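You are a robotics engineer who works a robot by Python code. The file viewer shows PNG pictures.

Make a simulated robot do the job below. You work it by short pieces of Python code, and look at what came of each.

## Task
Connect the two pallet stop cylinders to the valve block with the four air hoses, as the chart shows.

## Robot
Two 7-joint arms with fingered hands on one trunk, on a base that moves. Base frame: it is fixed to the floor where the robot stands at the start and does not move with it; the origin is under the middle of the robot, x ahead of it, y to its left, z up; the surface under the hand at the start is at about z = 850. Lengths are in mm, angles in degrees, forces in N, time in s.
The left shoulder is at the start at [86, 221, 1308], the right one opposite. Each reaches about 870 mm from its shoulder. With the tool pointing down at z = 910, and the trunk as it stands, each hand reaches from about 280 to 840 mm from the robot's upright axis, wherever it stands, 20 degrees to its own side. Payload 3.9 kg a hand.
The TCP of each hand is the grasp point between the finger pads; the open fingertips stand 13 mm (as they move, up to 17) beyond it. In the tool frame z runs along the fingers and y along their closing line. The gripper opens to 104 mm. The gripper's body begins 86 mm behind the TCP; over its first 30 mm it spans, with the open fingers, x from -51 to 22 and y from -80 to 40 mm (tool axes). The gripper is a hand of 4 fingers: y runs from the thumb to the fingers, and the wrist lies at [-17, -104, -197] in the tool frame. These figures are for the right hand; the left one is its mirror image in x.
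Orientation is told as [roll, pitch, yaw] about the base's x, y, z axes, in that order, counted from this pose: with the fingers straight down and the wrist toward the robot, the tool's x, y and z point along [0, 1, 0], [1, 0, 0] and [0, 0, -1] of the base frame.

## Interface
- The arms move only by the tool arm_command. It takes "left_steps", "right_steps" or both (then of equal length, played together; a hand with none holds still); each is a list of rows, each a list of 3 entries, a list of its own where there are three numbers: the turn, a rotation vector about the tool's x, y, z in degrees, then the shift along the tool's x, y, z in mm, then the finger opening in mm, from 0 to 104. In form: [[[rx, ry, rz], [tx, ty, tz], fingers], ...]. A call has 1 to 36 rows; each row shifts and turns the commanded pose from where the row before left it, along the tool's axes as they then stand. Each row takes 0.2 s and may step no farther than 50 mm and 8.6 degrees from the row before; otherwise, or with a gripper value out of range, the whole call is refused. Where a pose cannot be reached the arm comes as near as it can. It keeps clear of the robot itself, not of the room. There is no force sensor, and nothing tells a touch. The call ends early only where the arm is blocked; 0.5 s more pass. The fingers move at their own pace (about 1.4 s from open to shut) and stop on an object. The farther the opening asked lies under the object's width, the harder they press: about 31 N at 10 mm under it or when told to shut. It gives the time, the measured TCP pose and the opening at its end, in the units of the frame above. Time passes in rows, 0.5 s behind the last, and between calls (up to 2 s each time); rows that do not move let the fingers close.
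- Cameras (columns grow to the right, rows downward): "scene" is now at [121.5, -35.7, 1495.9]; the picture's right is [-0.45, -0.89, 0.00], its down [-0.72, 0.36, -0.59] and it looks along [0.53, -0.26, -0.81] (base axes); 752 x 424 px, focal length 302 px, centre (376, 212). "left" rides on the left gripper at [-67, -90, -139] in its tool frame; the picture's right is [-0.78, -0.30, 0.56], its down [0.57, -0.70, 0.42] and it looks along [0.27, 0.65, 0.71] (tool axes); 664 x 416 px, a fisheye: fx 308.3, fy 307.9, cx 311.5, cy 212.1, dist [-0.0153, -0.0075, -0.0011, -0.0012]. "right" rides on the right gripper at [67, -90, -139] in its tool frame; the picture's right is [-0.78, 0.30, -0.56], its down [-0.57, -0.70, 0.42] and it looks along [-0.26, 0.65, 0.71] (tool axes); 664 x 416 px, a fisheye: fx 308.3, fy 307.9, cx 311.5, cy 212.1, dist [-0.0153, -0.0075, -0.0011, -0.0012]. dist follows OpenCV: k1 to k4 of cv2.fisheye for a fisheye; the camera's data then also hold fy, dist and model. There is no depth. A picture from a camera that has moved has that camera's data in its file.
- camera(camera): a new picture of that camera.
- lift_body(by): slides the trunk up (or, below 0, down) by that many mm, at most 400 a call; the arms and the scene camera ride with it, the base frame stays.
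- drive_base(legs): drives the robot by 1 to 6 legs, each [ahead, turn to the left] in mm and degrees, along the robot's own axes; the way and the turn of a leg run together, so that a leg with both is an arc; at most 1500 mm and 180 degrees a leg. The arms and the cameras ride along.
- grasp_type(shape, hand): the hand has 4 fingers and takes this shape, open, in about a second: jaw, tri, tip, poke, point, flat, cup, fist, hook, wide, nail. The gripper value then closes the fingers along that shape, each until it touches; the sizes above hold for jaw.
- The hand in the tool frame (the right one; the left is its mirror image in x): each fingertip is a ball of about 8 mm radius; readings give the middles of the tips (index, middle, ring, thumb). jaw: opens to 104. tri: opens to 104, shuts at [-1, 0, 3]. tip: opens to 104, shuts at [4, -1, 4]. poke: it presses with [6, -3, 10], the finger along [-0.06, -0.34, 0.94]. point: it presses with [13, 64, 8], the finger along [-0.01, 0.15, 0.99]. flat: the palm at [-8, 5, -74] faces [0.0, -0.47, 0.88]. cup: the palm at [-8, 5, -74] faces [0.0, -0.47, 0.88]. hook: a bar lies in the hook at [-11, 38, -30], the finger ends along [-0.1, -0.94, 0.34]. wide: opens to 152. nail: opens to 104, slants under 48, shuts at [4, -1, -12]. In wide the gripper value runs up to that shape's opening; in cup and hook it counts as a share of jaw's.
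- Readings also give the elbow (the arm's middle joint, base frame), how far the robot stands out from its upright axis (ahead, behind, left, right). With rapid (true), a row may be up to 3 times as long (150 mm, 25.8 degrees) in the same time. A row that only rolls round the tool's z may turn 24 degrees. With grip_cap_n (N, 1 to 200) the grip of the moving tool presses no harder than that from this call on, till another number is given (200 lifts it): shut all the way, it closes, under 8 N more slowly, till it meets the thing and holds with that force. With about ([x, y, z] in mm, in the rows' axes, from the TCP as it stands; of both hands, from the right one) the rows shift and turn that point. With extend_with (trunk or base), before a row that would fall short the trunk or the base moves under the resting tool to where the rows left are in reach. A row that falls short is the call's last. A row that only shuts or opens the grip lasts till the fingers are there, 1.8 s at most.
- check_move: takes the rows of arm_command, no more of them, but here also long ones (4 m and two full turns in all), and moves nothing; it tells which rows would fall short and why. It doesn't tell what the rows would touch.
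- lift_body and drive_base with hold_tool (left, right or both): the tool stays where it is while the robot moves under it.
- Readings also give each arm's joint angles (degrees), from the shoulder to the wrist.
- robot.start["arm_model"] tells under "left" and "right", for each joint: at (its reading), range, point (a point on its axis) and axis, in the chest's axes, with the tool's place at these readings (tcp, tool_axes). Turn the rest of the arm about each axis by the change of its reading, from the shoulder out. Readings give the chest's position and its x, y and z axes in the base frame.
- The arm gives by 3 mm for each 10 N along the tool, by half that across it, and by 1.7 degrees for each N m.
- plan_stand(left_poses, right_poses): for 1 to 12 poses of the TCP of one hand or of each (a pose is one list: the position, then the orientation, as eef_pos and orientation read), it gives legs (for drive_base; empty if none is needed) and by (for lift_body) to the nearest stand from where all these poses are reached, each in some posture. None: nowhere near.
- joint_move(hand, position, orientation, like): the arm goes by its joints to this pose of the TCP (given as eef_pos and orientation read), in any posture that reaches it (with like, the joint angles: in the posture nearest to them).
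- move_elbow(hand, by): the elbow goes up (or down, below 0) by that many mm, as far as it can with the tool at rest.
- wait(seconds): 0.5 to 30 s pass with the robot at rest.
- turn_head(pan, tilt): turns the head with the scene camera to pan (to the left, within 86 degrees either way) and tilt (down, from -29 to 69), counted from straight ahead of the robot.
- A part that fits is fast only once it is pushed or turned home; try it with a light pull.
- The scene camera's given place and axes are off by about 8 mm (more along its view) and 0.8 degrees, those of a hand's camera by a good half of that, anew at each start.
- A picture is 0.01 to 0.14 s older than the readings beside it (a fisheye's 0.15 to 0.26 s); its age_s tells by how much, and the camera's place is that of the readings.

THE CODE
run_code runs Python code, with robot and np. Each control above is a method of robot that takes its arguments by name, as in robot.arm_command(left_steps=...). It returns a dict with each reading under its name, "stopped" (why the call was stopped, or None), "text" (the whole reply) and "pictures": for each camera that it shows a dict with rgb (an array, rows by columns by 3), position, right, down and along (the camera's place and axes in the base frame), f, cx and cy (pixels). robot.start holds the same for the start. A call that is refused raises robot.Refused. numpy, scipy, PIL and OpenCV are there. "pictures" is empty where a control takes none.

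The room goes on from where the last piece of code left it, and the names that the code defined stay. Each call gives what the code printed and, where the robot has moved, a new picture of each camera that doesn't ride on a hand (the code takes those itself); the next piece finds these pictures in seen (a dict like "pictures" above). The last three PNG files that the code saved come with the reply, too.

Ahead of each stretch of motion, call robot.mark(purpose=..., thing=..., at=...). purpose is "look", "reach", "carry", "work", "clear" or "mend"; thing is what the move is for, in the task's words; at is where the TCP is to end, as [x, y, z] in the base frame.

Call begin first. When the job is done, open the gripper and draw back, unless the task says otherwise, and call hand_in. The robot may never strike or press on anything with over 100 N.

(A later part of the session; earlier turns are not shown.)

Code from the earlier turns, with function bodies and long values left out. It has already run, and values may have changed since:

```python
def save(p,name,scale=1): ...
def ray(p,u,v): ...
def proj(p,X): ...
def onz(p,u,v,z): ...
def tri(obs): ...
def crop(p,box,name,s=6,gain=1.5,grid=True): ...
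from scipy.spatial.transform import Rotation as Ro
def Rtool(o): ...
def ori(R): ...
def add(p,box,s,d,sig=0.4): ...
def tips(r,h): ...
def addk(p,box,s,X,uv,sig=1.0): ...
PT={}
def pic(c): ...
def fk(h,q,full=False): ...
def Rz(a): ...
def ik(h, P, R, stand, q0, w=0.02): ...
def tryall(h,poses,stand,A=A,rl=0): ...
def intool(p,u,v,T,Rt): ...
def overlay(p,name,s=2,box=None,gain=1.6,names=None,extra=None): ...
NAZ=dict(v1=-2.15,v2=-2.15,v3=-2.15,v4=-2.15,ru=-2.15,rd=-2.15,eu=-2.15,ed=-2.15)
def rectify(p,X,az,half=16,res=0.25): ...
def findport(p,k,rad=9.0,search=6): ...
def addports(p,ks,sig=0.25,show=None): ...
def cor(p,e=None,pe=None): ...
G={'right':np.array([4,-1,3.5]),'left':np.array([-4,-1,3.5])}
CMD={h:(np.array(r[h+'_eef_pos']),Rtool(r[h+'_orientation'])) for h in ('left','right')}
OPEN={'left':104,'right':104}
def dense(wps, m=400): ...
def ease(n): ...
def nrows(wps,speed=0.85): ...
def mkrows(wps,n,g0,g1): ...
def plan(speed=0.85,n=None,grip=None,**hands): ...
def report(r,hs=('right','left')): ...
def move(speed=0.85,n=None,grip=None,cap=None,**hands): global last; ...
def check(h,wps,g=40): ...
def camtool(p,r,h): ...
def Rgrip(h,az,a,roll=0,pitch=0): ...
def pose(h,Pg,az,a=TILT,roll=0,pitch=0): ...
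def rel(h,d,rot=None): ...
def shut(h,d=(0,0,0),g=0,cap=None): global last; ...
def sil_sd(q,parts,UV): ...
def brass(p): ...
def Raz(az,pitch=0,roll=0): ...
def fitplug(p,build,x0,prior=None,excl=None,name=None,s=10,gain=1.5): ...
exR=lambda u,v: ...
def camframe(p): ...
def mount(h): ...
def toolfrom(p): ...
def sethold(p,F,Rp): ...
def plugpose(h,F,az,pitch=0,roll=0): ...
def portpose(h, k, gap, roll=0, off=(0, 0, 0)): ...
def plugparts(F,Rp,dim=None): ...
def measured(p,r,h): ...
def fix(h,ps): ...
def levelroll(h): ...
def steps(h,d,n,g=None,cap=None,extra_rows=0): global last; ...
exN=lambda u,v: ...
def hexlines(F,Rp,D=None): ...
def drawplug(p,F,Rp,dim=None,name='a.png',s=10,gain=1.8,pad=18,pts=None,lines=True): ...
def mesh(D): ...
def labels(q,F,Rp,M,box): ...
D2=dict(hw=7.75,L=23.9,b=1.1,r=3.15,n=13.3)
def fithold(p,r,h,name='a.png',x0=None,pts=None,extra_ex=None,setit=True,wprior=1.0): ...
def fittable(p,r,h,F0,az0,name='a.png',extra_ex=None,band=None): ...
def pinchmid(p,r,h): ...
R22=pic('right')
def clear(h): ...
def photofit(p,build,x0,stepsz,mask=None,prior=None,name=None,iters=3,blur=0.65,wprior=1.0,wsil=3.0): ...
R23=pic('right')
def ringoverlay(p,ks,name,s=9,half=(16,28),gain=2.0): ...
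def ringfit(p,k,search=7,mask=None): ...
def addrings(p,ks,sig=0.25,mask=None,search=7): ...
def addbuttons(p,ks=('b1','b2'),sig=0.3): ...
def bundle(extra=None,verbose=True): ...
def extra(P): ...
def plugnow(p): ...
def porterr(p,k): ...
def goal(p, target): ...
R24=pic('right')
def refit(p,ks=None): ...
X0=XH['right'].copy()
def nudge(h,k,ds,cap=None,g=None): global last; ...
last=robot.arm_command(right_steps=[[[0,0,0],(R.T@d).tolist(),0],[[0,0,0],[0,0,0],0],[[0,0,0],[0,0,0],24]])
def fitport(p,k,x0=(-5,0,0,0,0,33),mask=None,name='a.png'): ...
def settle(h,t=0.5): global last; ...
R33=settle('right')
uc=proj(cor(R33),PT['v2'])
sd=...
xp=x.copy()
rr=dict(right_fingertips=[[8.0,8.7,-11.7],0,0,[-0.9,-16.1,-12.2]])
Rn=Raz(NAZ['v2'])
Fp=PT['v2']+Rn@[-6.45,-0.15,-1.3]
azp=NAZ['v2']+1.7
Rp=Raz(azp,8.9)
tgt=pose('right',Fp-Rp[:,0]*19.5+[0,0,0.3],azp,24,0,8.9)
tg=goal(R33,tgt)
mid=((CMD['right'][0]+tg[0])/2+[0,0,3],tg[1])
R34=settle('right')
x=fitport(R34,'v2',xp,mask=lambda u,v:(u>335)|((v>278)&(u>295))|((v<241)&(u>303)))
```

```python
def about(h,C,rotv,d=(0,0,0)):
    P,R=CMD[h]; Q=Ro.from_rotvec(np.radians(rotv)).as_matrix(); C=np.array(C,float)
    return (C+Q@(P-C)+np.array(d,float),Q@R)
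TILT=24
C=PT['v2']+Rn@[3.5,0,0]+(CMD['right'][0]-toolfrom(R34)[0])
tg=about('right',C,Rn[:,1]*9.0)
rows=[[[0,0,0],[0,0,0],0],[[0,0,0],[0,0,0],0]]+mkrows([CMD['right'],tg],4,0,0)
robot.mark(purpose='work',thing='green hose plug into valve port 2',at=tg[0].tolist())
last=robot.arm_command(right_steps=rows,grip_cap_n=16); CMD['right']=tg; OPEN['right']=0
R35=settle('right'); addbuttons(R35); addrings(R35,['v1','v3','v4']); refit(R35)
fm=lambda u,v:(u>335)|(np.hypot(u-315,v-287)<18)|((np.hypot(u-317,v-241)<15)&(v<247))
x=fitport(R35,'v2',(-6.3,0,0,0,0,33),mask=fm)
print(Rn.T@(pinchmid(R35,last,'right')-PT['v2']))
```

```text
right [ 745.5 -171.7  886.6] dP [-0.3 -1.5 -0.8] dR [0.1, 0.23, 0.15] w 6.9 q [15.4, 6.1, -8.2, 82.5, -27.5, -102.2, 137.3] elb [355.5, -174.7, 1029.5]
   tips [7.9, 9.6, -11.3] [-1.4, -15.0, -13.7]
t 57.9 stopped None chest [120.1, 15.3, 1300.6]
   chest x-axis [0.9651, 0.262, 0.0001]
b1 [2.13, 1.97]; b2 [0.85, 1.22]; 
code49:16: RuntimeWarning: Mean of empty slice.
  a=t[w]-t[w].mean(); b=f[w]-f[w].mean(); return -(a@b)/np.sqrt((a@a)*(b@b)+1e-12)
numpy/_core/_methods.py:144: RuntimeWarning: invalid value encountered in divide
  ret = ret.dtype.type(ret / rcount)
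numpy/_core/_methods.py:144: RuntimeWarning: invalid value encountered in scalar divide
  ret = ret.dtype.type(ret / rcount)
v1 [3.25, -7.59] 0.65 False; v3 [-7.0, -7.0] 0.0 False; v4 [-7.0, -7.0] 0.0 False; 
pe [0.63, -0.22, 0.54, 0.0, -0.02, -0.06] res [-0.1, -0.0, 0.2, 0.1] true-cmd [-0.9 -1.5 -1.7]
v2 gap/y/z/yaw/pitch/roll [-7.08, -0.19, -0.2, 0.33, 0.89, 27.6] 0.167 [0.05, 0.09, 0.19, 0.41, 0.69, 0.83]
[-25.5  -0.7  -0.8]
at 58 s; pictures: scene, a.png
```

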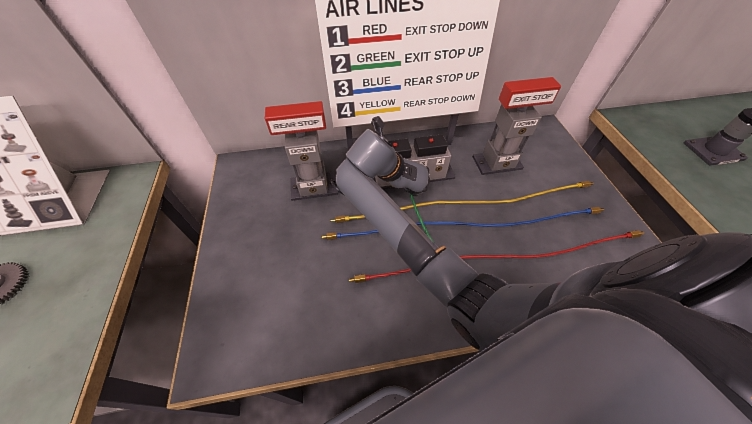

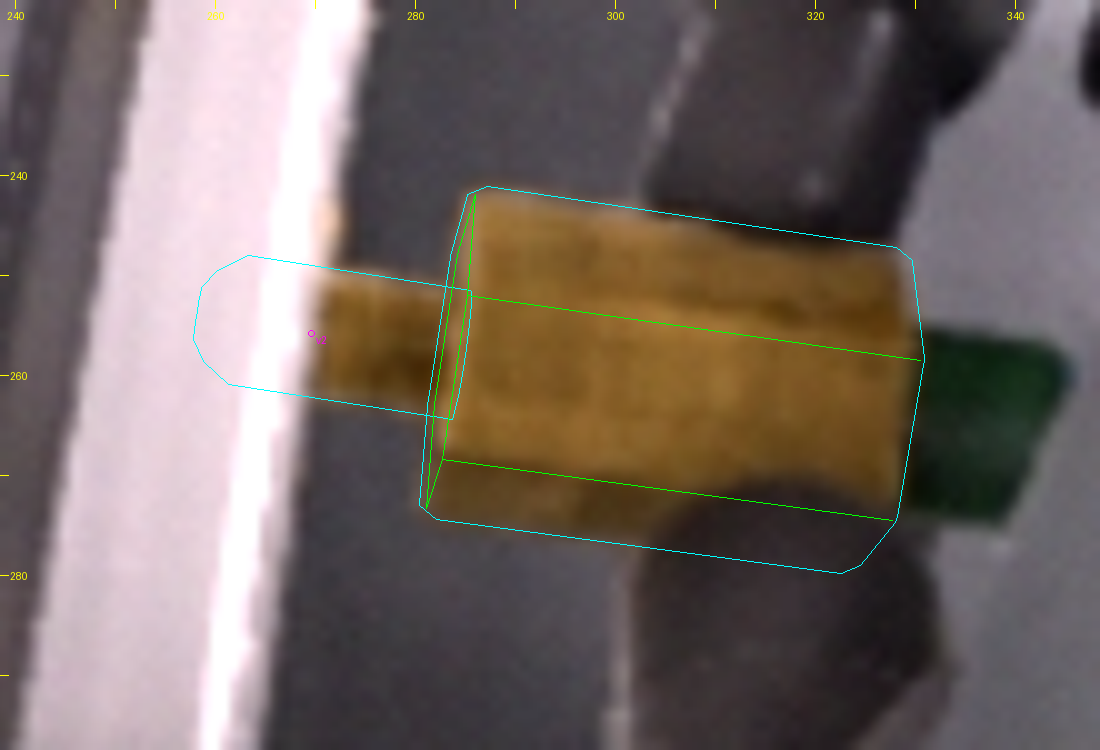

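```python
import warnings; warnings.filterwarnings('ignore')
nudge('right','v2',[[2,0.5,0.2],[2,0.5,0.1],[2,0.2,0],[2,0,0]])
R36=settle('right'); addbuttons(R36); refit(R36)
x=fitport(R36,'v2',(-3.5,0,0,0,0,30),mask=lambda u,v:fm(u-2,v)&(u<400))
print(Rn.T@(pinchmid(R36,last,'right')-PT['v2']))
```

```text
right [ 749.1 -171.   885.7] dP [-4.8 -1.7 -2. ] dR [0.03, 0.36, -0.13] w 6.9 q [16.5, 6.1, -8.0, 81.1, -27.3, -102.1, 137.4] elb [360.3, -173.6, 1033.4]
   tips [7.8, 9.9, -10.4] [-1.9, -13.2, -14.4]
t 58.9 stopped None chest [117.4, 14.9, 1299.8]
right [ 749.2 -170.9  885.7] dP [-4.7 -1.6 -2. ] dR [0.03, 0.36, -0.13] w 6.9 q [16.5, 6.1, -8.0, 81.1, -27.3, -102.1, 137.4] elb [360.3, -173.6, 1033.4]
   tips [7.8, 9.9, -10.4] [-1.9, -13.2, -14.4]
t 59.4 stopped None chest [117.5, 14.8, 1299.8]
   chest x-axis [0.9651, 0.2619, 0.0015]
b1 [2.31, 4.55]; b2 [1.18, 1.8]; 
pe [0.96, -1.18, 0.36, 0.01, -0.03, -0.06] res [-0.1, -0.1, 0.1, 0.1] true-cmd [-5.  -1.7 -1.2]
v2 gap/y/z/yaw/pitch/roll [-5.83, -0.03, -0.38, -0.37, 2.33, 29.44] 0.19 [0.05, 0.09, 0.18, 0.38, 0.64, 0.81]
[-22.   -0.8  -0.5]
at 59 s; pictures: scene, a.png
```

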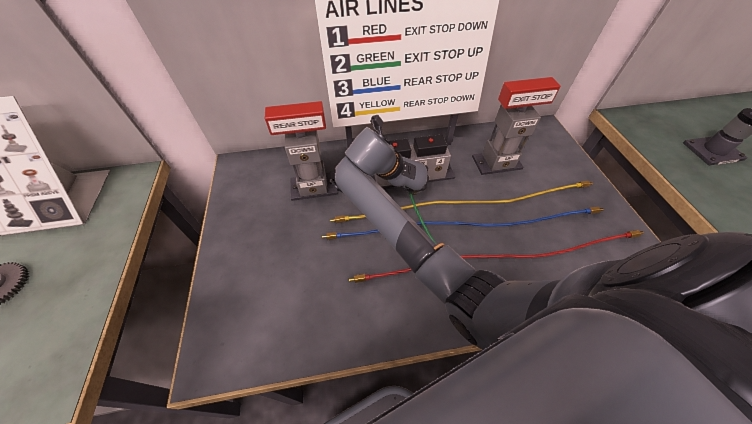

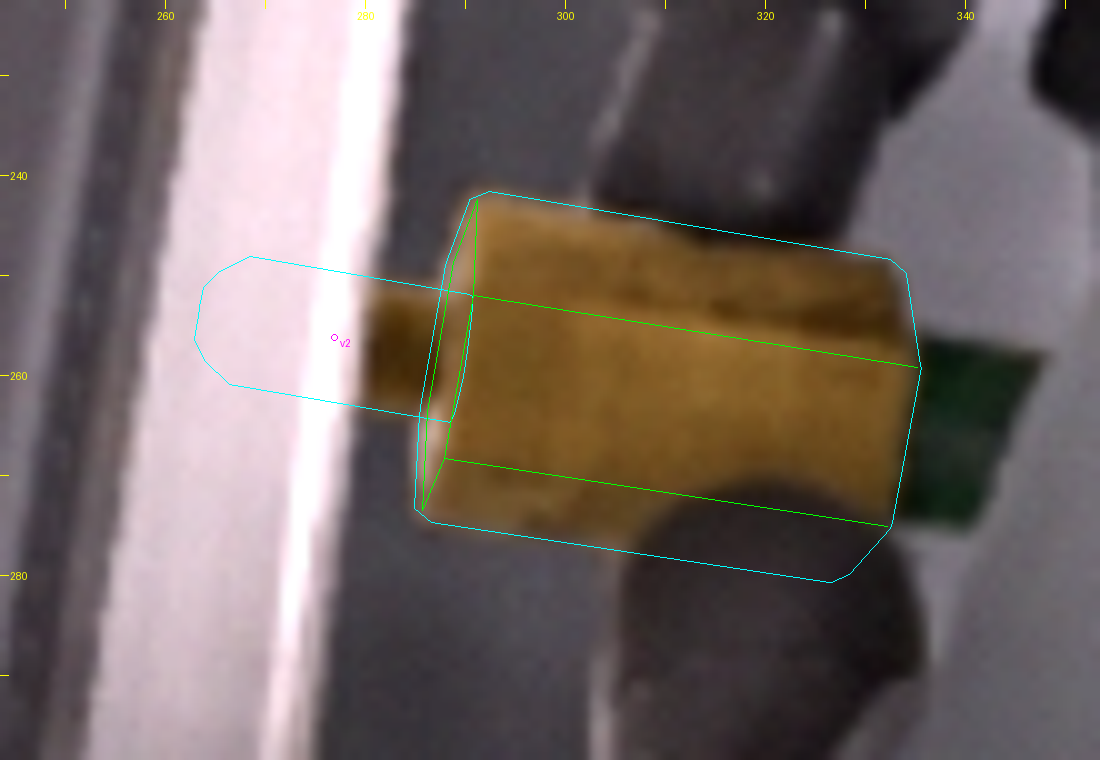

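```python
nudge('right','v2',[[0,0.3,0.5],[2,0.3,0.2],[2,0.3,0],[2,0,0]],cap=26)
R37=settle('right'); addbuttons(R37); refit(R37)
x=fitport(R37,'v2',(-3.5,0,0,0,0,30),mask=lambda u,v:fm(u-5,v)|(u<proj(cor(R37),PT['v2']+[0,0,44])[0]+10))
print(Rn.T@(pinchmid(R37,last,'right')-PT['v2']))
```

```text
right [ 752.  -171.5  887.4] dP [-7.9 -2.9 -1. ] dR [-0.0, 0.58, -0.21] w 7.0 q [17.1, 6.1, -7.7, 80.2, -27.1, -102.1, 137.4] elb [366.2, -169.2, 1034.4]
   tips [7.8, 9.9, -10.4] [-2.8, -12.8, -13.2]
t 60.4 stopped None chest [117.0, 14.5, 1299.9]
right [ 752.2 -171.6  887.5] dP [-7.7 -3.  -0.9] dR [-0.03, 0.48, -0.22] w 7.0 q [17.1, 6.2, -7.7, 80.3, -27.1, -102.0, 137.4] elb [366.2, -169.2, 1034.4]
   tips [7.8, 9.9, -10.4] [-2.8, -12.8, -13.2]
t 60.9 stopped None chest [117.0, 14.4, 1299.9]
   chest x-axis [0.9651, 0.2618, 0.0021]
b1 [5.8, 0.67]; b2 [3.52, 0.8]; 
pe [1.58, 0.23, 0.36, -0.01, -0.04, 0.04] res [-0.0, 0.0, -0.0, -0.0] true-cmd [-8.5 -3.4 -2. ]
v2 gap/y/z/yaw/pitch/roll [-5.18, -0.89, -1.15, 9.38, 12.97, 26.67] 0.184 [0.25, 0.16, 0.26, 0.95, 1.65, 1.01]
[-19.7  -1.8  -1.3]
at 61 s; pictures: scene, a.png
```

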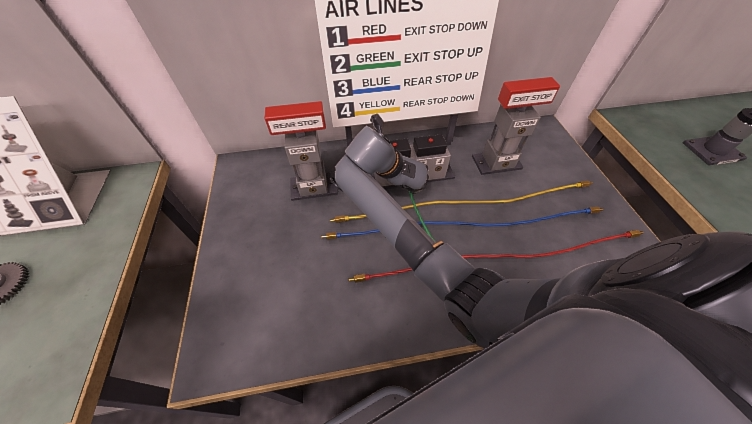

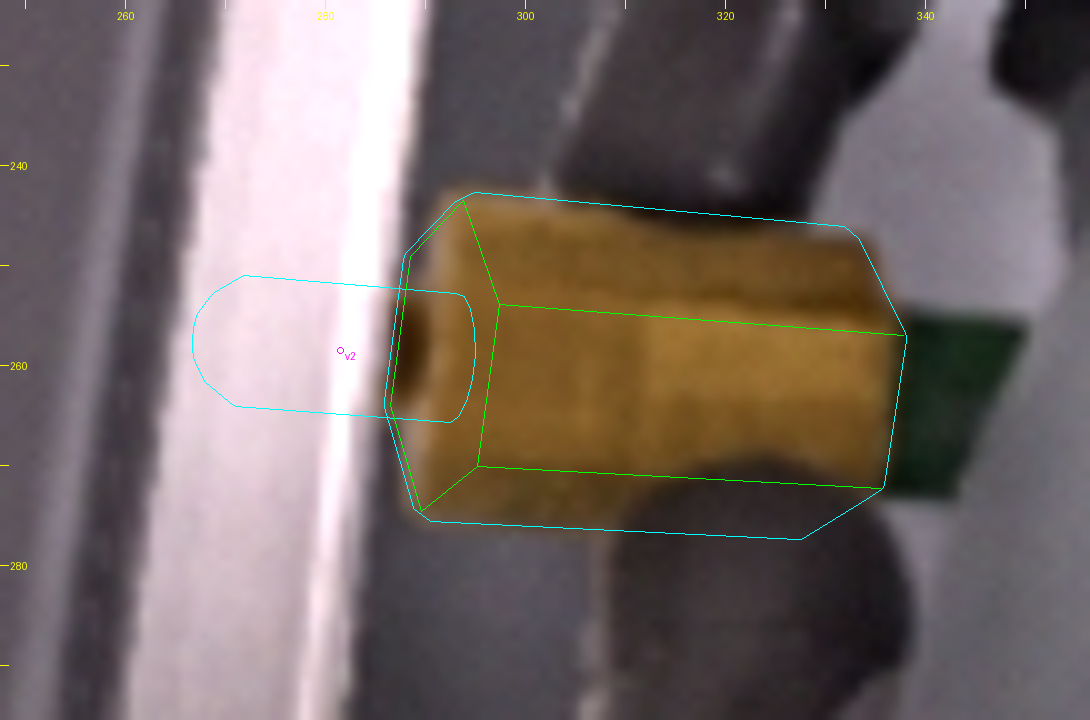

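```python
robot.mark(purpose='work',thing='green hose plug in port 2, light pull',at=(CMD['right'][0]+[-16,-1,0]).tolist())
nudge('right','v2',[[-4,-0.7,-0.3],[-4,-0.5,-0.3],[-4,0,0],[-2.5,0,0],[-2.5,0,0]],cap=18)
R38=settle('right'); addbuttons(R38); refit(R38)
x=fitport(R38,'v2',(-7,0,0,0,0,30),mask=lambda u,v:fm(u-1,v))
print(Rn.T@(pinchmid(R38,last,'right')-PT['v2']))
```

```text
right [ 740.7 -169.5  887.6] dP [-2.2 -0.3 -0.2] dR [0.07, 0.14, 0.14] w 5.6 q [14.8, 5.6, -8.2, 83.3, -28.0, -102.4, 137.0] elb [353.6, -170.5, 1032.7]
   tips [7.9, 9.3, -10.6] [-3.4, -13.5, -13.8]
t 62.3 stopped None chest [119.3, 14.7, 1299.6]
right [ 740.4 -169.5  887.5] dP [-2.5 -0.3 -0.3] dR [-0.05, 0.07, 0.23] w 5.7 q [14.7, 5.6, -8.2, 83.4, -28.1, -102.4, 137.0] elb [352.2, -172.4, 1030.7]
   tips [8.6, 9.1, -8.6] [-1.9, -15.2, -12.5]
t 62.9 stopped None chest [119.4, 14.8, 1299.6]
   chest x-axis [0.965, 0.2623, 0.0002]
b1 [4.22, 0.79]; b2 [2.92, -1.02]; 
pe [1.77, -0.6, -0.68, 0.12, -0.04, -0.09] res [-0.2, -0.2, 0.2, 0.4] true-cmd [-1.5 -0.9 -1.6]
v2 gap/y/z/yaw/pitch/roll [-13.1, 1.81, -1.43, 1.46, 1.65, 28.86] 0.301 [0.06, 0.11, 0.23, 0.37, 0.7, 1.15]
[-28.2   1.1  -2.1]
at 63 s; pictures: scene, a.png
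```

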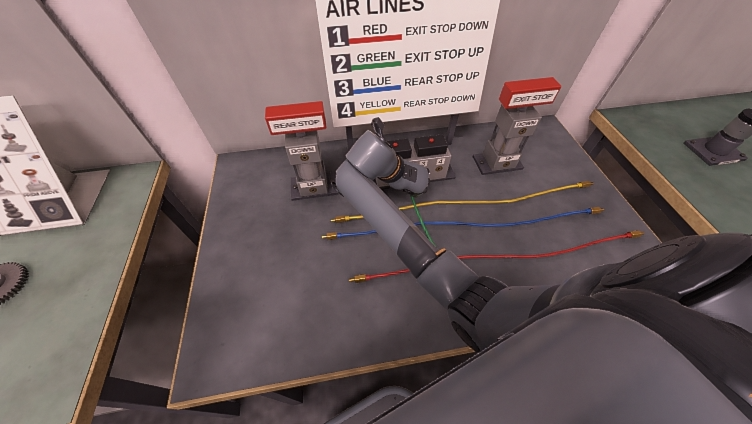

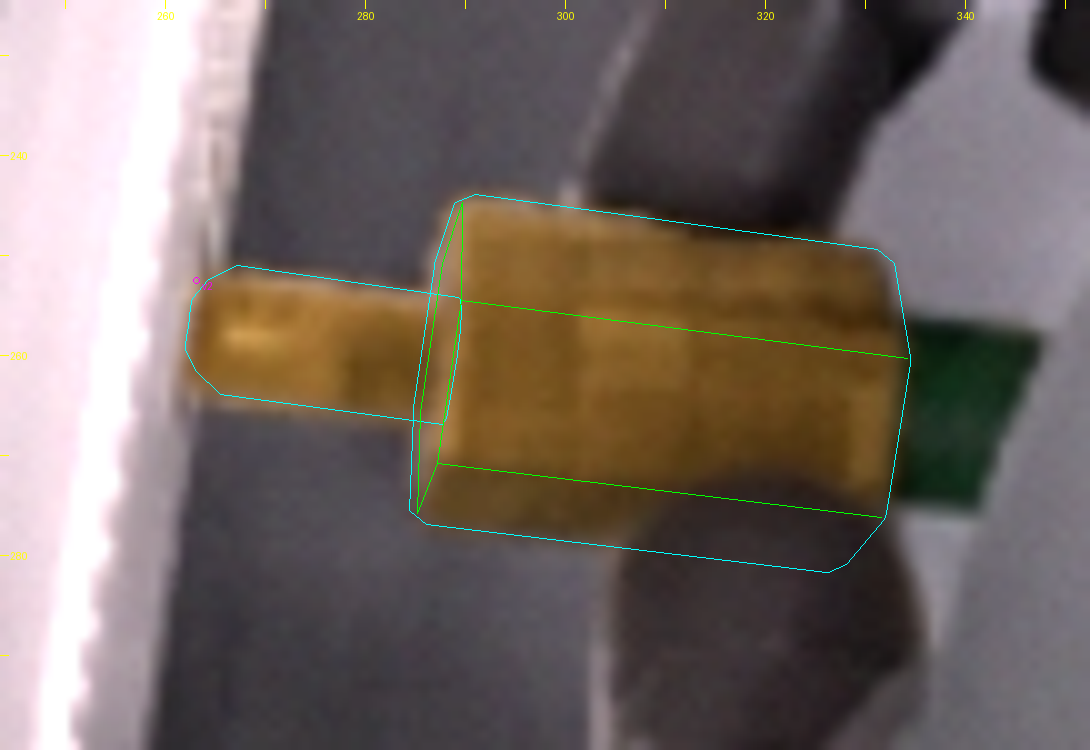

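```python
R39=pic('right'); addbuttons(R39); refit(R39)
x,F,Rp=fithold(R39,last,'right',name='a.png',x0=[15,1,0,0,1,30],pts={'v2':PT['v2']},extra_ex=lambda u,v:u<266,wprior=0.5); porterr(R39,'v2')
overlay(R39,'b.png',4,(100,0,380,416),1.6,names=['b1','b2','v1','v2','v3','v4','boltL'])
```

```text
b1 [4.23, 0.8]; b2 [2.92, -1.0]; 
pe [1.77, -0.59, -0.66, 0.12, -0.04, -0.09] res [-0.2, -0.2, 0.2, 0.4] true-cmd [-1.5 -0.9 -1.6]
hold [14.9, -0.17, -0.46, 0.76, 1.35, 27.99] 0.197 prior [0.29, -0.72] sd [0.08, 0.16, 0.37, 0.38, 0.73, 1.11]
front [-13.3   1.4  -2.5] tip [0.02, 2.03, -2.21] yaw 2.6 pitch 1.4
at 63 s; pictures: a.png, b.png
```

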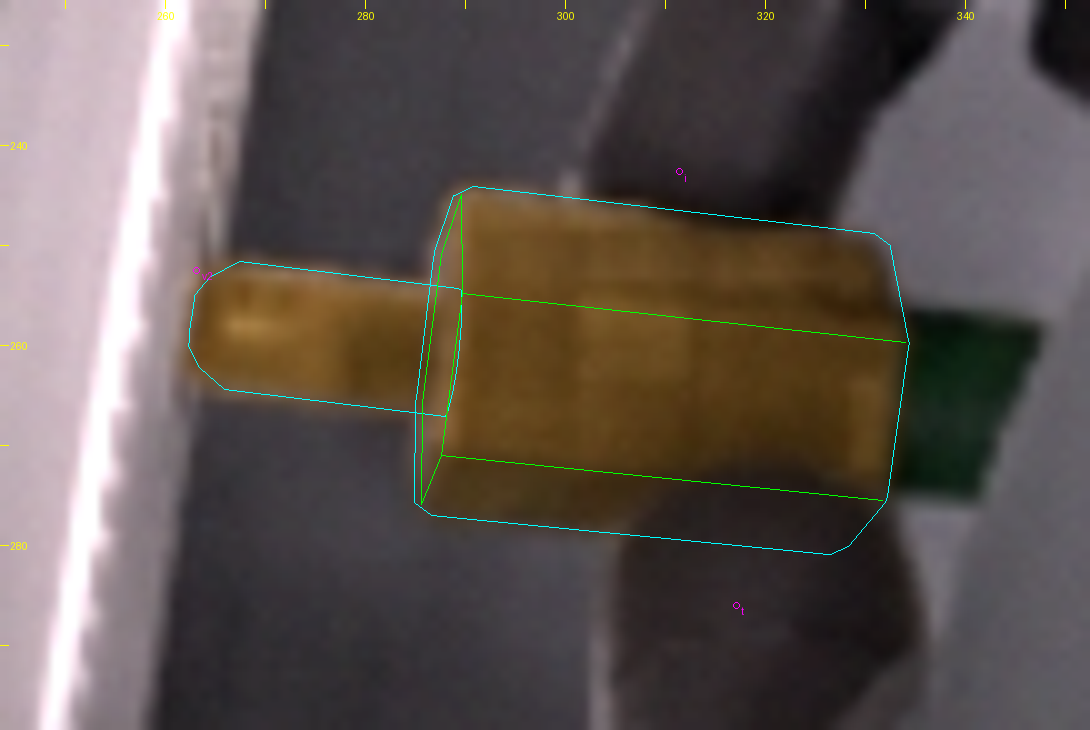

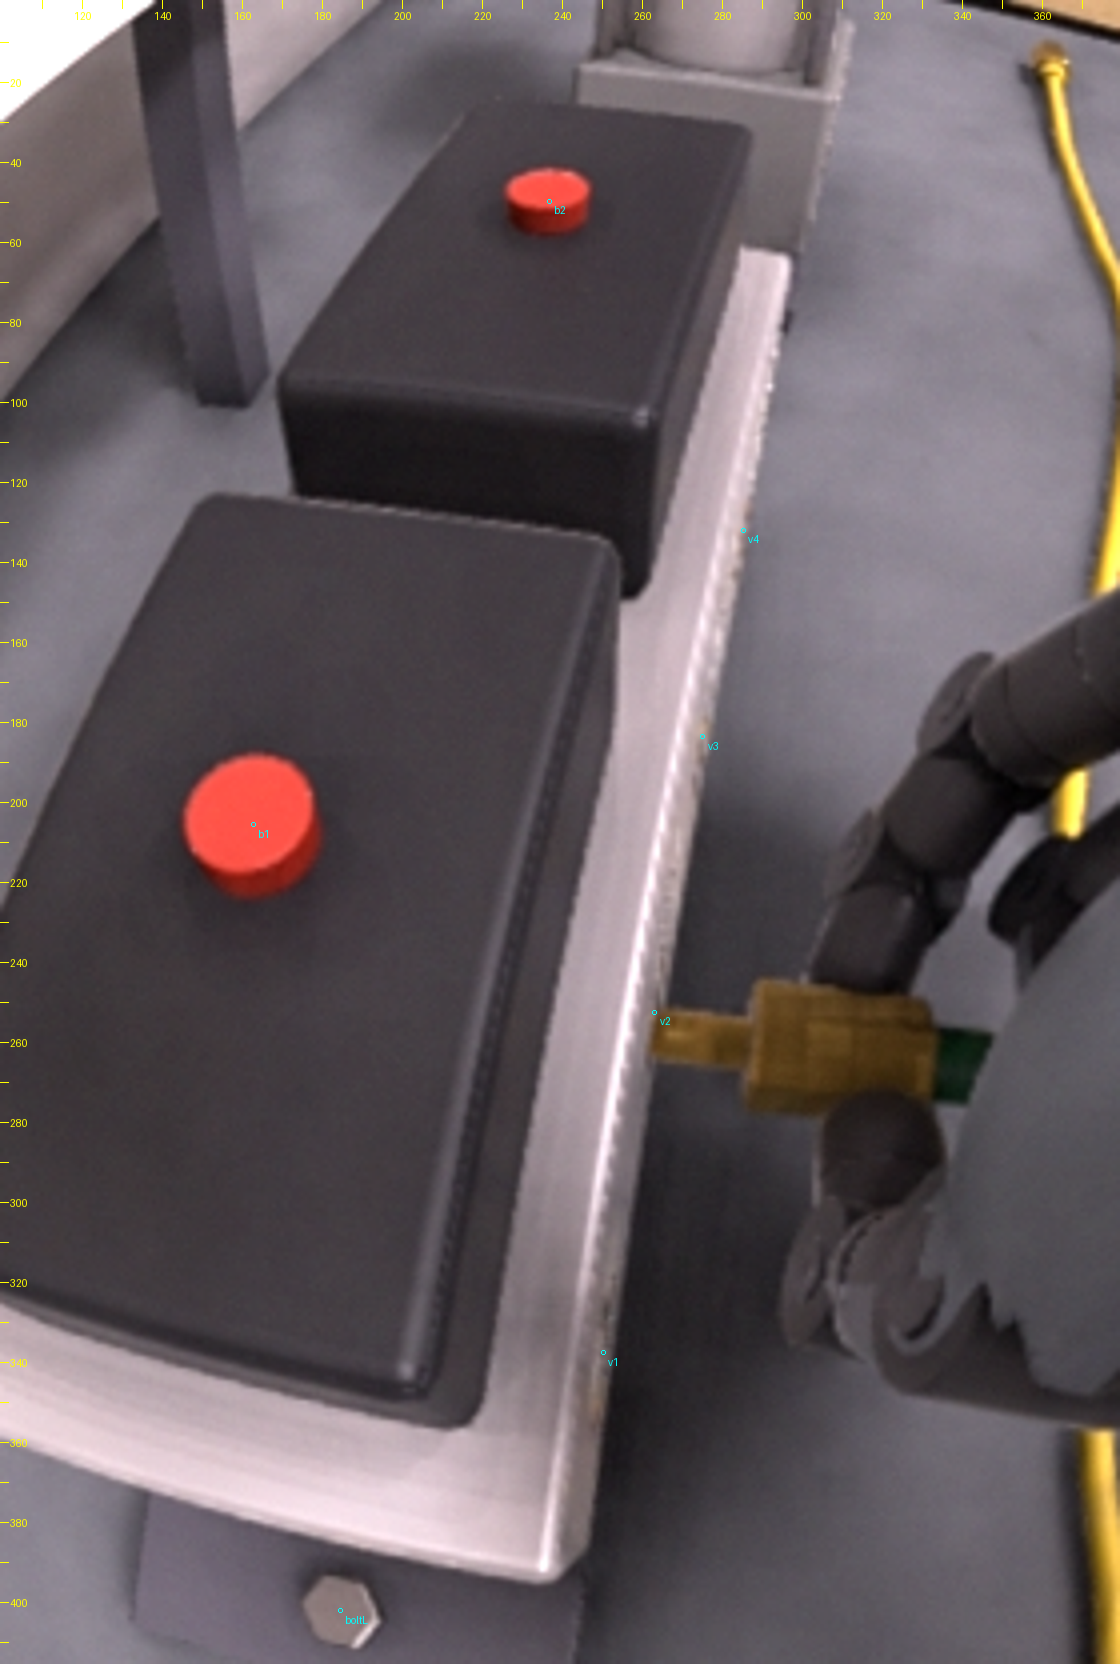

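```python
robot.mark(purpose='mend',thing='green hose plug back into valve port 2',at=(CMD['right'][0]+[8,-2,2]).tolist())
nudge('right','v2',[[-0.5,-1.8,2.2],[3,0,0],[3,0,0],[3.5,0,0]])
R40=settle('right'); addbuttons(R40); refit(R40)
x=fitport(R40,'v2',(-6.3,0,0,0,0,30),mask=lambda u,v:fm(u-3,v))
print(Rn.T@(pinchmid(R40,last,'right')-PT['v2']))
```

```text
right [ 748.7 -172.2  888.2] dP [-3.1 -0.9 -1.8] dR [-0.02, 0.17, 0.04] w 5.8 q [16.0, 5.9, -7.6, 81.9, -27.7, -102.2, 136.8] elb [357.2, -169.4, 1031.1]
   tips [8.1, 8.5, -11.6] [-1.9, -15.2, -12.5]
t 64.1 stopped None chest [119.2, 14.4, 1299.6]
right [ 748.8 -172.2  888.1] dP [-3.  -0.9 -1.9] dR [0.01, 0.26, -0.15] w 5.6 q [16.0, 5.9, -7.6, 81.9, -27.7, -102.2, 136.8] elb [357.2, -169.4, 1031.1]
   tips [8.1, 8.5, -11.6] [-3.2, -13.7, -13.1]
t 64.6 stopped None chest [119.2, 14.3, 1299.6]
   chest x-axis [0.9651, 0.2619, 0.0006]
b1 [2.32, 0.84]; b2 [1.28, -0.05]; 
pe [0.83, -0.26, -0.11, 0.05, -0.02, -0.07] res [-0.1, -0.1, 0.2, 0.2] true-cmd [-3.8 -1.3 -2.3]
v2 gap/y/z/yaw/pitch/roll [-6.7, -0.53, 0.0, 1.15, -0.07, 30.2] 0.197 [0.06, 0.09, 0.19, 0.41, 0.69, 0.91]
[-23.   -1.4   0.7]
at 65 s; pictures: scene, a.png
```

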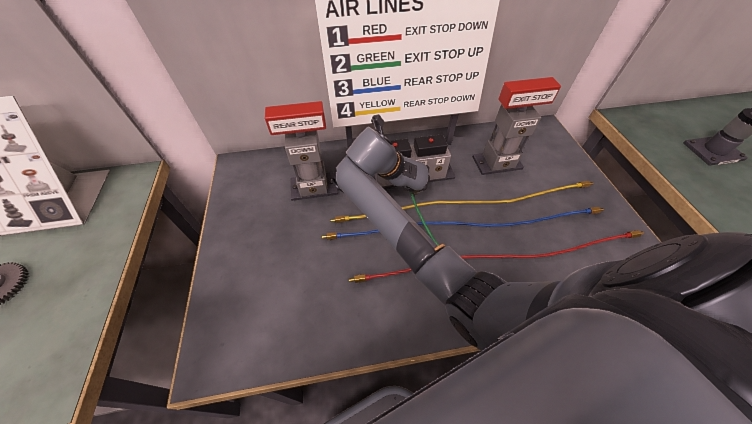

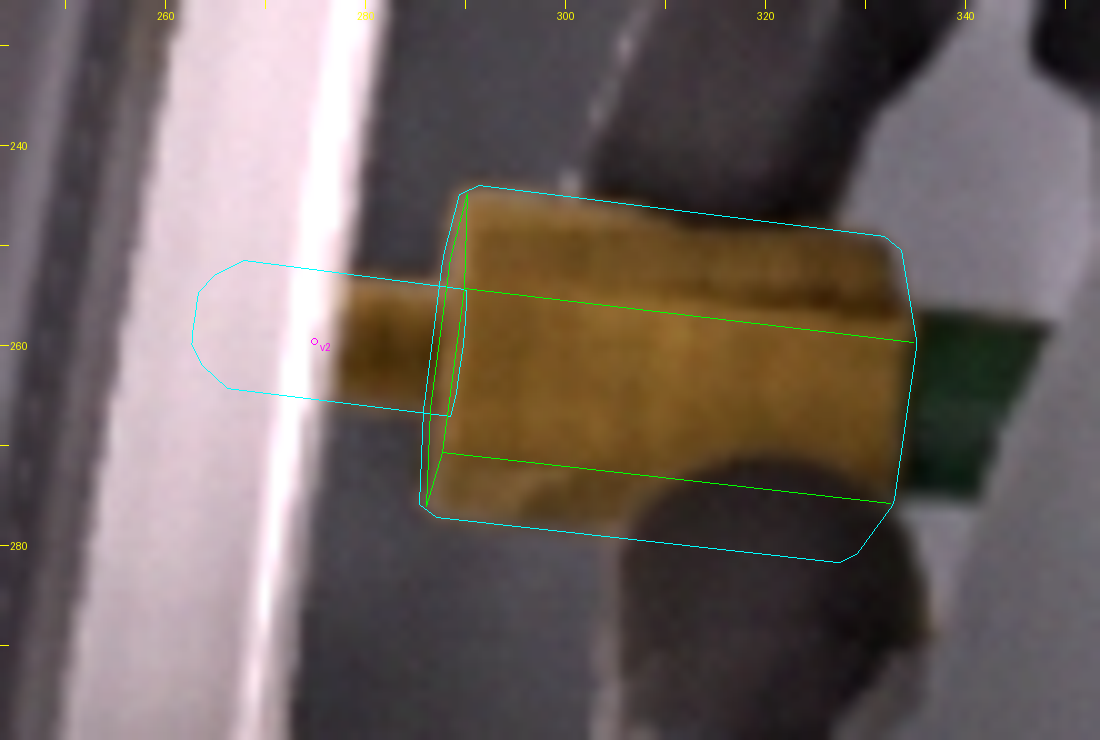

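```python
Rn=Raz(NAZ['v2']); Fp=PT['v2']+Rn@[-6.5,0,-1.3]; azp=NAZ['v2']+0.8; Rp=Raz(azp,9)
tgt=pose('right',Fp-Rp[:,0]*30.5+[0,0,0.0],azp,24,0,9)
tg=(tgt[0]-np.array([-1.6,-0.8,-1.2]),tgt[1])
robot.mark(purpose='mend',thing='green hose plug in port 2 (grip the collar)',at=tg[0].tolist())
rows=[[[0,0,0],[0,0,0],24]]+mkrows([CMD['right'],tg],4,0,24)
last=robot.arm_command(right_steps=rows); CMD['right']=tg; OPEN['right']=24
R41=settle('right'); addbuttons(R41); addrings(R41,['v1','v3','v4']); refit(R41)
x=fitport(R41,'v2',(-6.4,0,-1.2,1,9,30),mask=lambda u,v:(u>335))
print(Rn.T@(pinchmid(R41,last,'right')-PT['v2']))
crop(R41,(230,205,360,315),'b.png',9,2.2)
```

```text
right [ 733.8 -170.5  882.8] dP [-3.  -0.4  0.5] dR [0.12, 0.38, 0.26] w 24.6 q [8.5, 5.1, -10.5, 87.7, -32.8, -95.7, 143.8] elb [317.8, -177.6, 1015.9]
   tips [8.6, 18.8, -11.7] [-0.4, -21.1, -13.2]
t 68.0 stopped None chest [119.0, 14.6, 1300.3]
   chest x-axis [0.965, 0.2622, 0.0]
b1 [5.6, 2.83]; b2 [3.99, 1.09]; 
v1 [4.77, 1.99] 0.93 True; v3 [3.61, 1.19] 0.95 True; v4 [3.15, 1.0] 0.94 True; 
pe [2.44, -0.66, 0.67, 0.05, 0.03, -0.03] res [-0.5, 0.0, -0.1, -0.3, 0.2, -0.8, 0.3, 0.7, 0.1, 0.4] true-cmd [-2.3 -1.2 -1.1]
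v2 gap/y/z/yaw/pitch/roll [-6.3, -0.2, -1.28, 3.09, 12.0, 29.4] 0.278 [0.04, 0.07, 0.15, 0.21, 0.38, 0.33]
[-37.6  -2.4  -5.6]
at 68 s; pictures: scene, a.png, b.png
```

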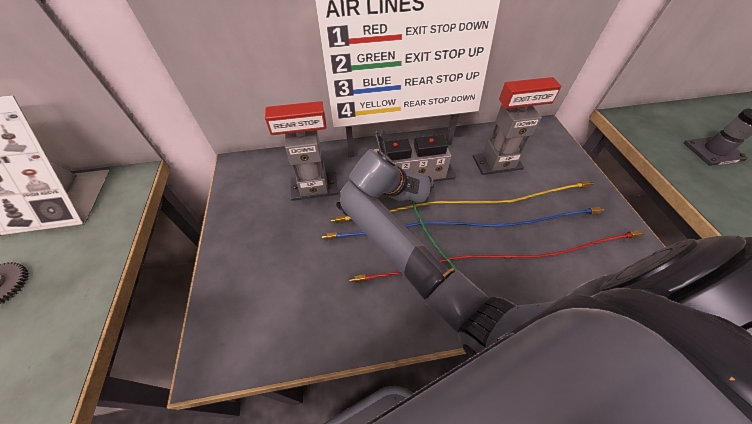

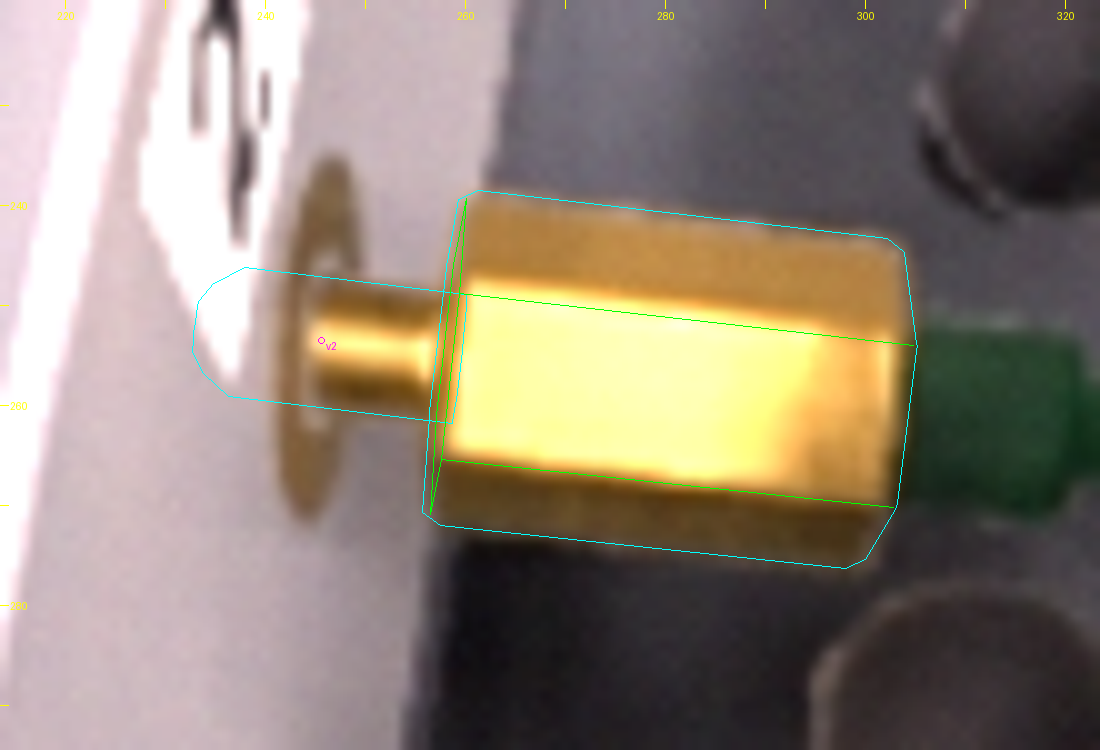

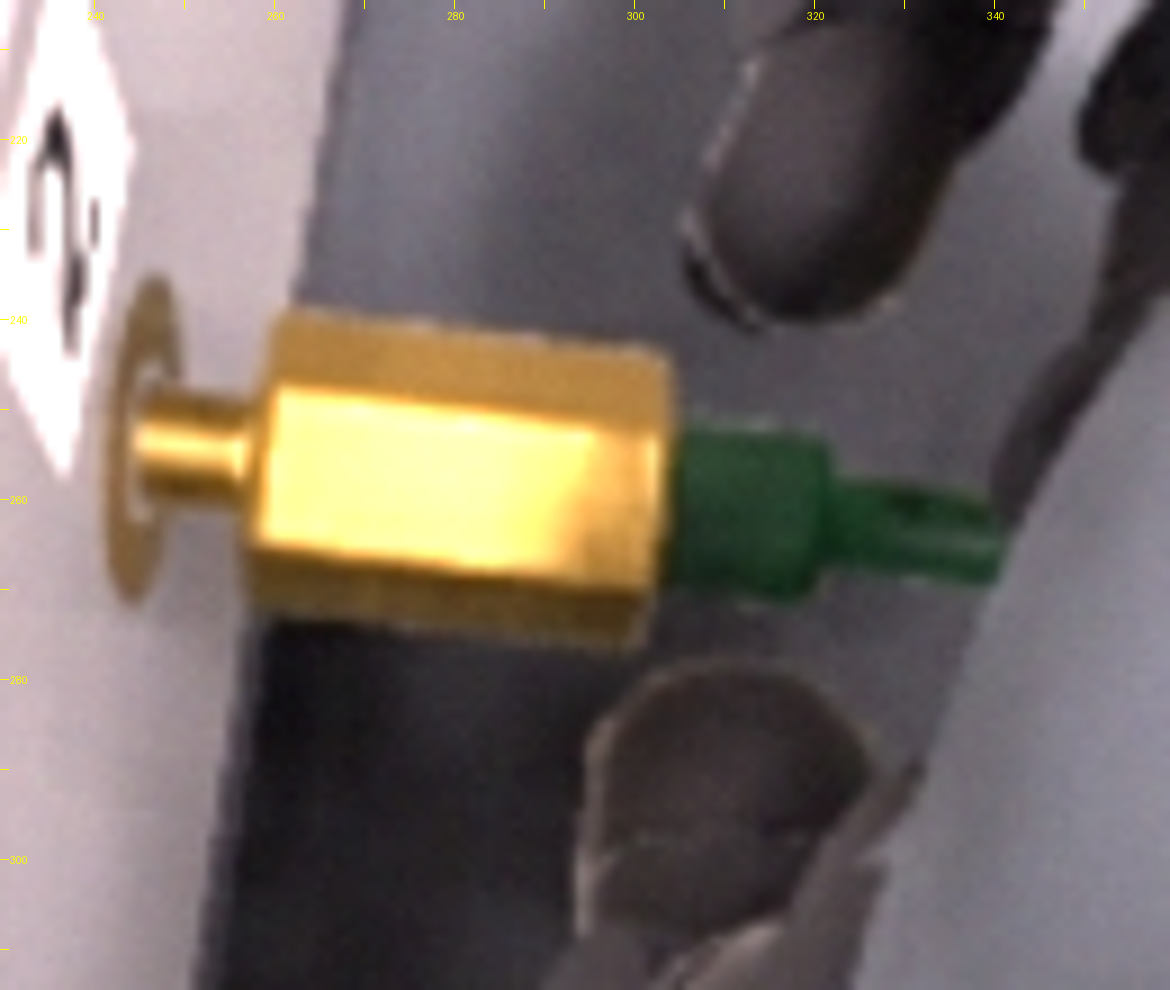

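```python
P,R=CMD['right']; d=Rn@[2.7,0.6,-0.6]
C=PT['v2']+Rn@[3.5,0,0]+(CMD['right'][0]-toolfrom(R41)[0])
CMD['right']=(P+d,R); tg=about('right',C,Rn[:,1]*10.0)
rows=[[[0,0,0],(R.T@d).tolist(),20],[[0,0,0],[0,0,0],0],[[0,0,0],[0,0,0],0]]+mkrows([CMD['right'],tg],4,0,0)
robot.mark(purpose='work',thing='green hose plug into valve port 2',at=tg[0].tolist())
last=robot.arm_command(right_steps=rows,grip_cap_n=16); CMD['right']=tg; OPEN['right']=0
R42=settle('right'); addbuttons(R42); addrings(R42,['v1','v3','v4']); refit(R42)
x=fitport(R42,'v2',(-6.3,0,0,0,0,30),mask=fm)
print(Rn.T@(pinchmid(R42,last,'right')-PT['v2']))
crop(R42,(230,205,360,315),'b.png',9,2.2)
```

```text
right [ 734.6 -170.7  887.5] dP [-2.1 -1.2 -0.6] dR [0.17, -0.22, -0.1] w 4.9 q [14.3, 4.6, -7.5, 83.9, -29.1, -103.5, 136.6] elb [349.9, -169.1, 1027.9]
   tips [8.4, 7.4, -11.8] [-0.1, -12.6, -14.2]
t 71.5 stopped None chest [117.6, 15.6, 1300.6]
   chest x-axis [0.9651, 0.262, 0.0003]
b1 [2.91, 4.57]; b2 [1.24, 2.11]; 
v1 [1.73, 1.57] 0.69 False; v3 [1.13, 1.66] 0.77 True; v4 [0.37, 3.88] 0.62 False; 
pe [1.07, -0.97, 1.09, 0.14, 0.02, -0.08] res [-0.1, -0.3, -0.1, 0.1, 0.2, 0.4] true-cmd [-2.7 -1.1 -1.7]
v2 gap/y/z/yaw/pitch/roll [-6.88, -0.17, 0.5, 1.19, -2.52, 27.18] 0.143 [0.08, 0.08, 0.16, 0.4, 0.86, 0.44]
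[-35.7  -0.4   0.6]
at 71 s; pictures: scene, a.png, b.png
```

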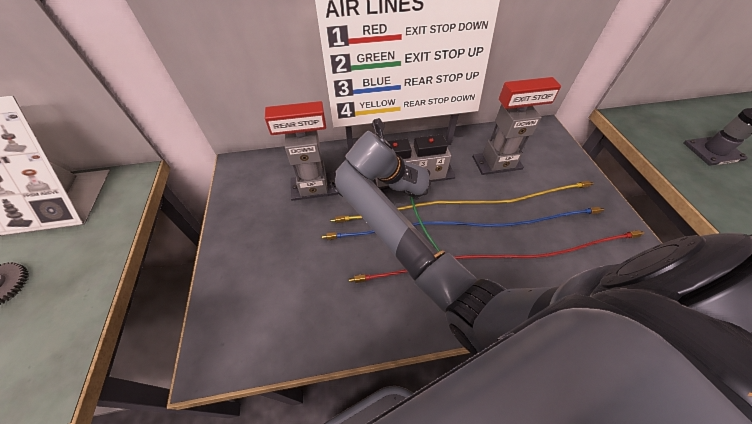

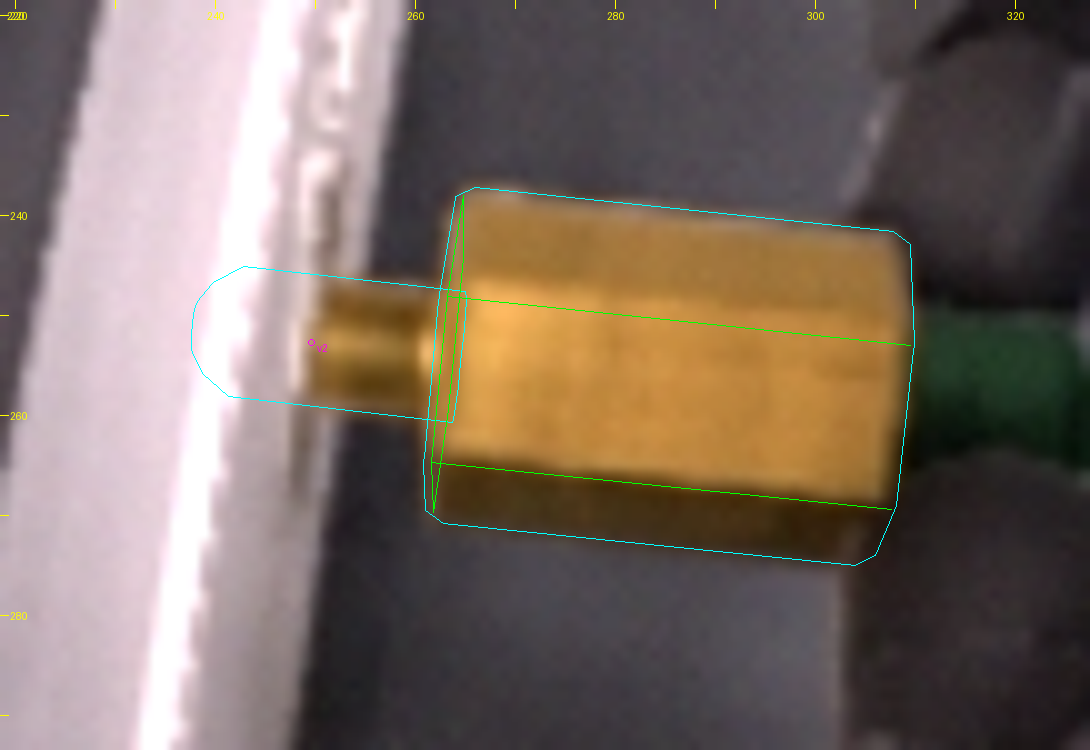

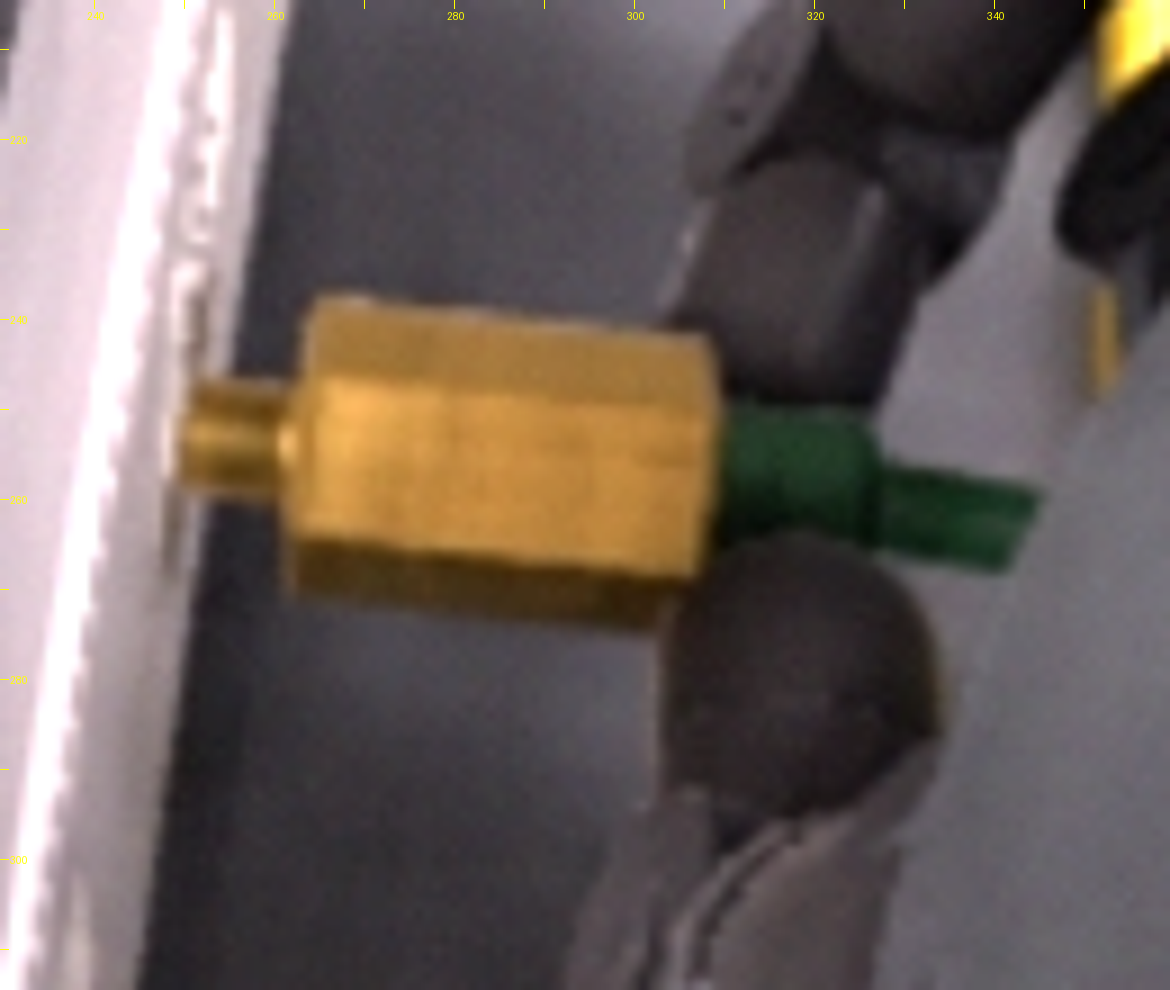

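```python
nudge('right','v2',[[2.4,1.2,-0.8],[2.4,0.7,-0.3],[2.4,0.7,0],[2.4,0.6,0],[2.4,0.5,0]],cap=22)
R43=settle('right'); addbuttons(R43); refit(R43)
x=fitport(R43,'v2',(-4,0,0,0,0,30),mask=lambda u,v:fm(u-4,v))
print(Rn.T@(pinchmid(R43,last,'right')-PT['v2']))
crop(R43,(230,205,360,315),'b.png',9,2.2)
```

```text
right [ 742.  -171.2  884.3] dP [-6.8 -4.9 -2.7] dR [0.14, 0.31, -0.64] w 4.8 q [16.4, 4.6, -6.9, 80.9, -28.5, -103.2, 137.1] elb [358.0, -160.8, 1031.2]
   tips [8.4, 7.4, -11.8] [-0.7, -11.5, -14.4]
t 72.8 stopped None chest [116.8, 14.5, 1300.6]
right [ 741.9 -171.   884.4] dP [-6.9 -4.7 -2.6] dR [0.11, 0.22, -0.65] w 4.8 q [16.4, 4.6, -6.9, 80.9, -28.5, -103.2, 137.1] elb [358.0, -160.8, 1031.2]
   tips [8.4, 7.4, -11.8] [-0.7, -11.5, -14.4]
t 73.3 stopped None chest [116.4, 14.5, 1300.6]
   chest x-axis [0.9651, 0.262, 0.0019]
b1 [2.91, 1.2]; b2 [1.75, 0.28]; 
pe [0.96, -0.29, 0.01, 0.03, -0.03, -0.03] res [-0.1, -0.1, 0.1, 0.1] true-cmd [-7.3 -4.3 -3. ]
v2 gap/y/z/yaw/pitch/roll [-0.98, -0.47, -0.21, 8.89, 16.16, 32.17] 0.134 [0.07, 0.1, 0.18, 0.32, 0.44, 0.57]
[-28.4  -0.5  -1.9]
at 73 s; pictures: scene, a.png, b.png
```

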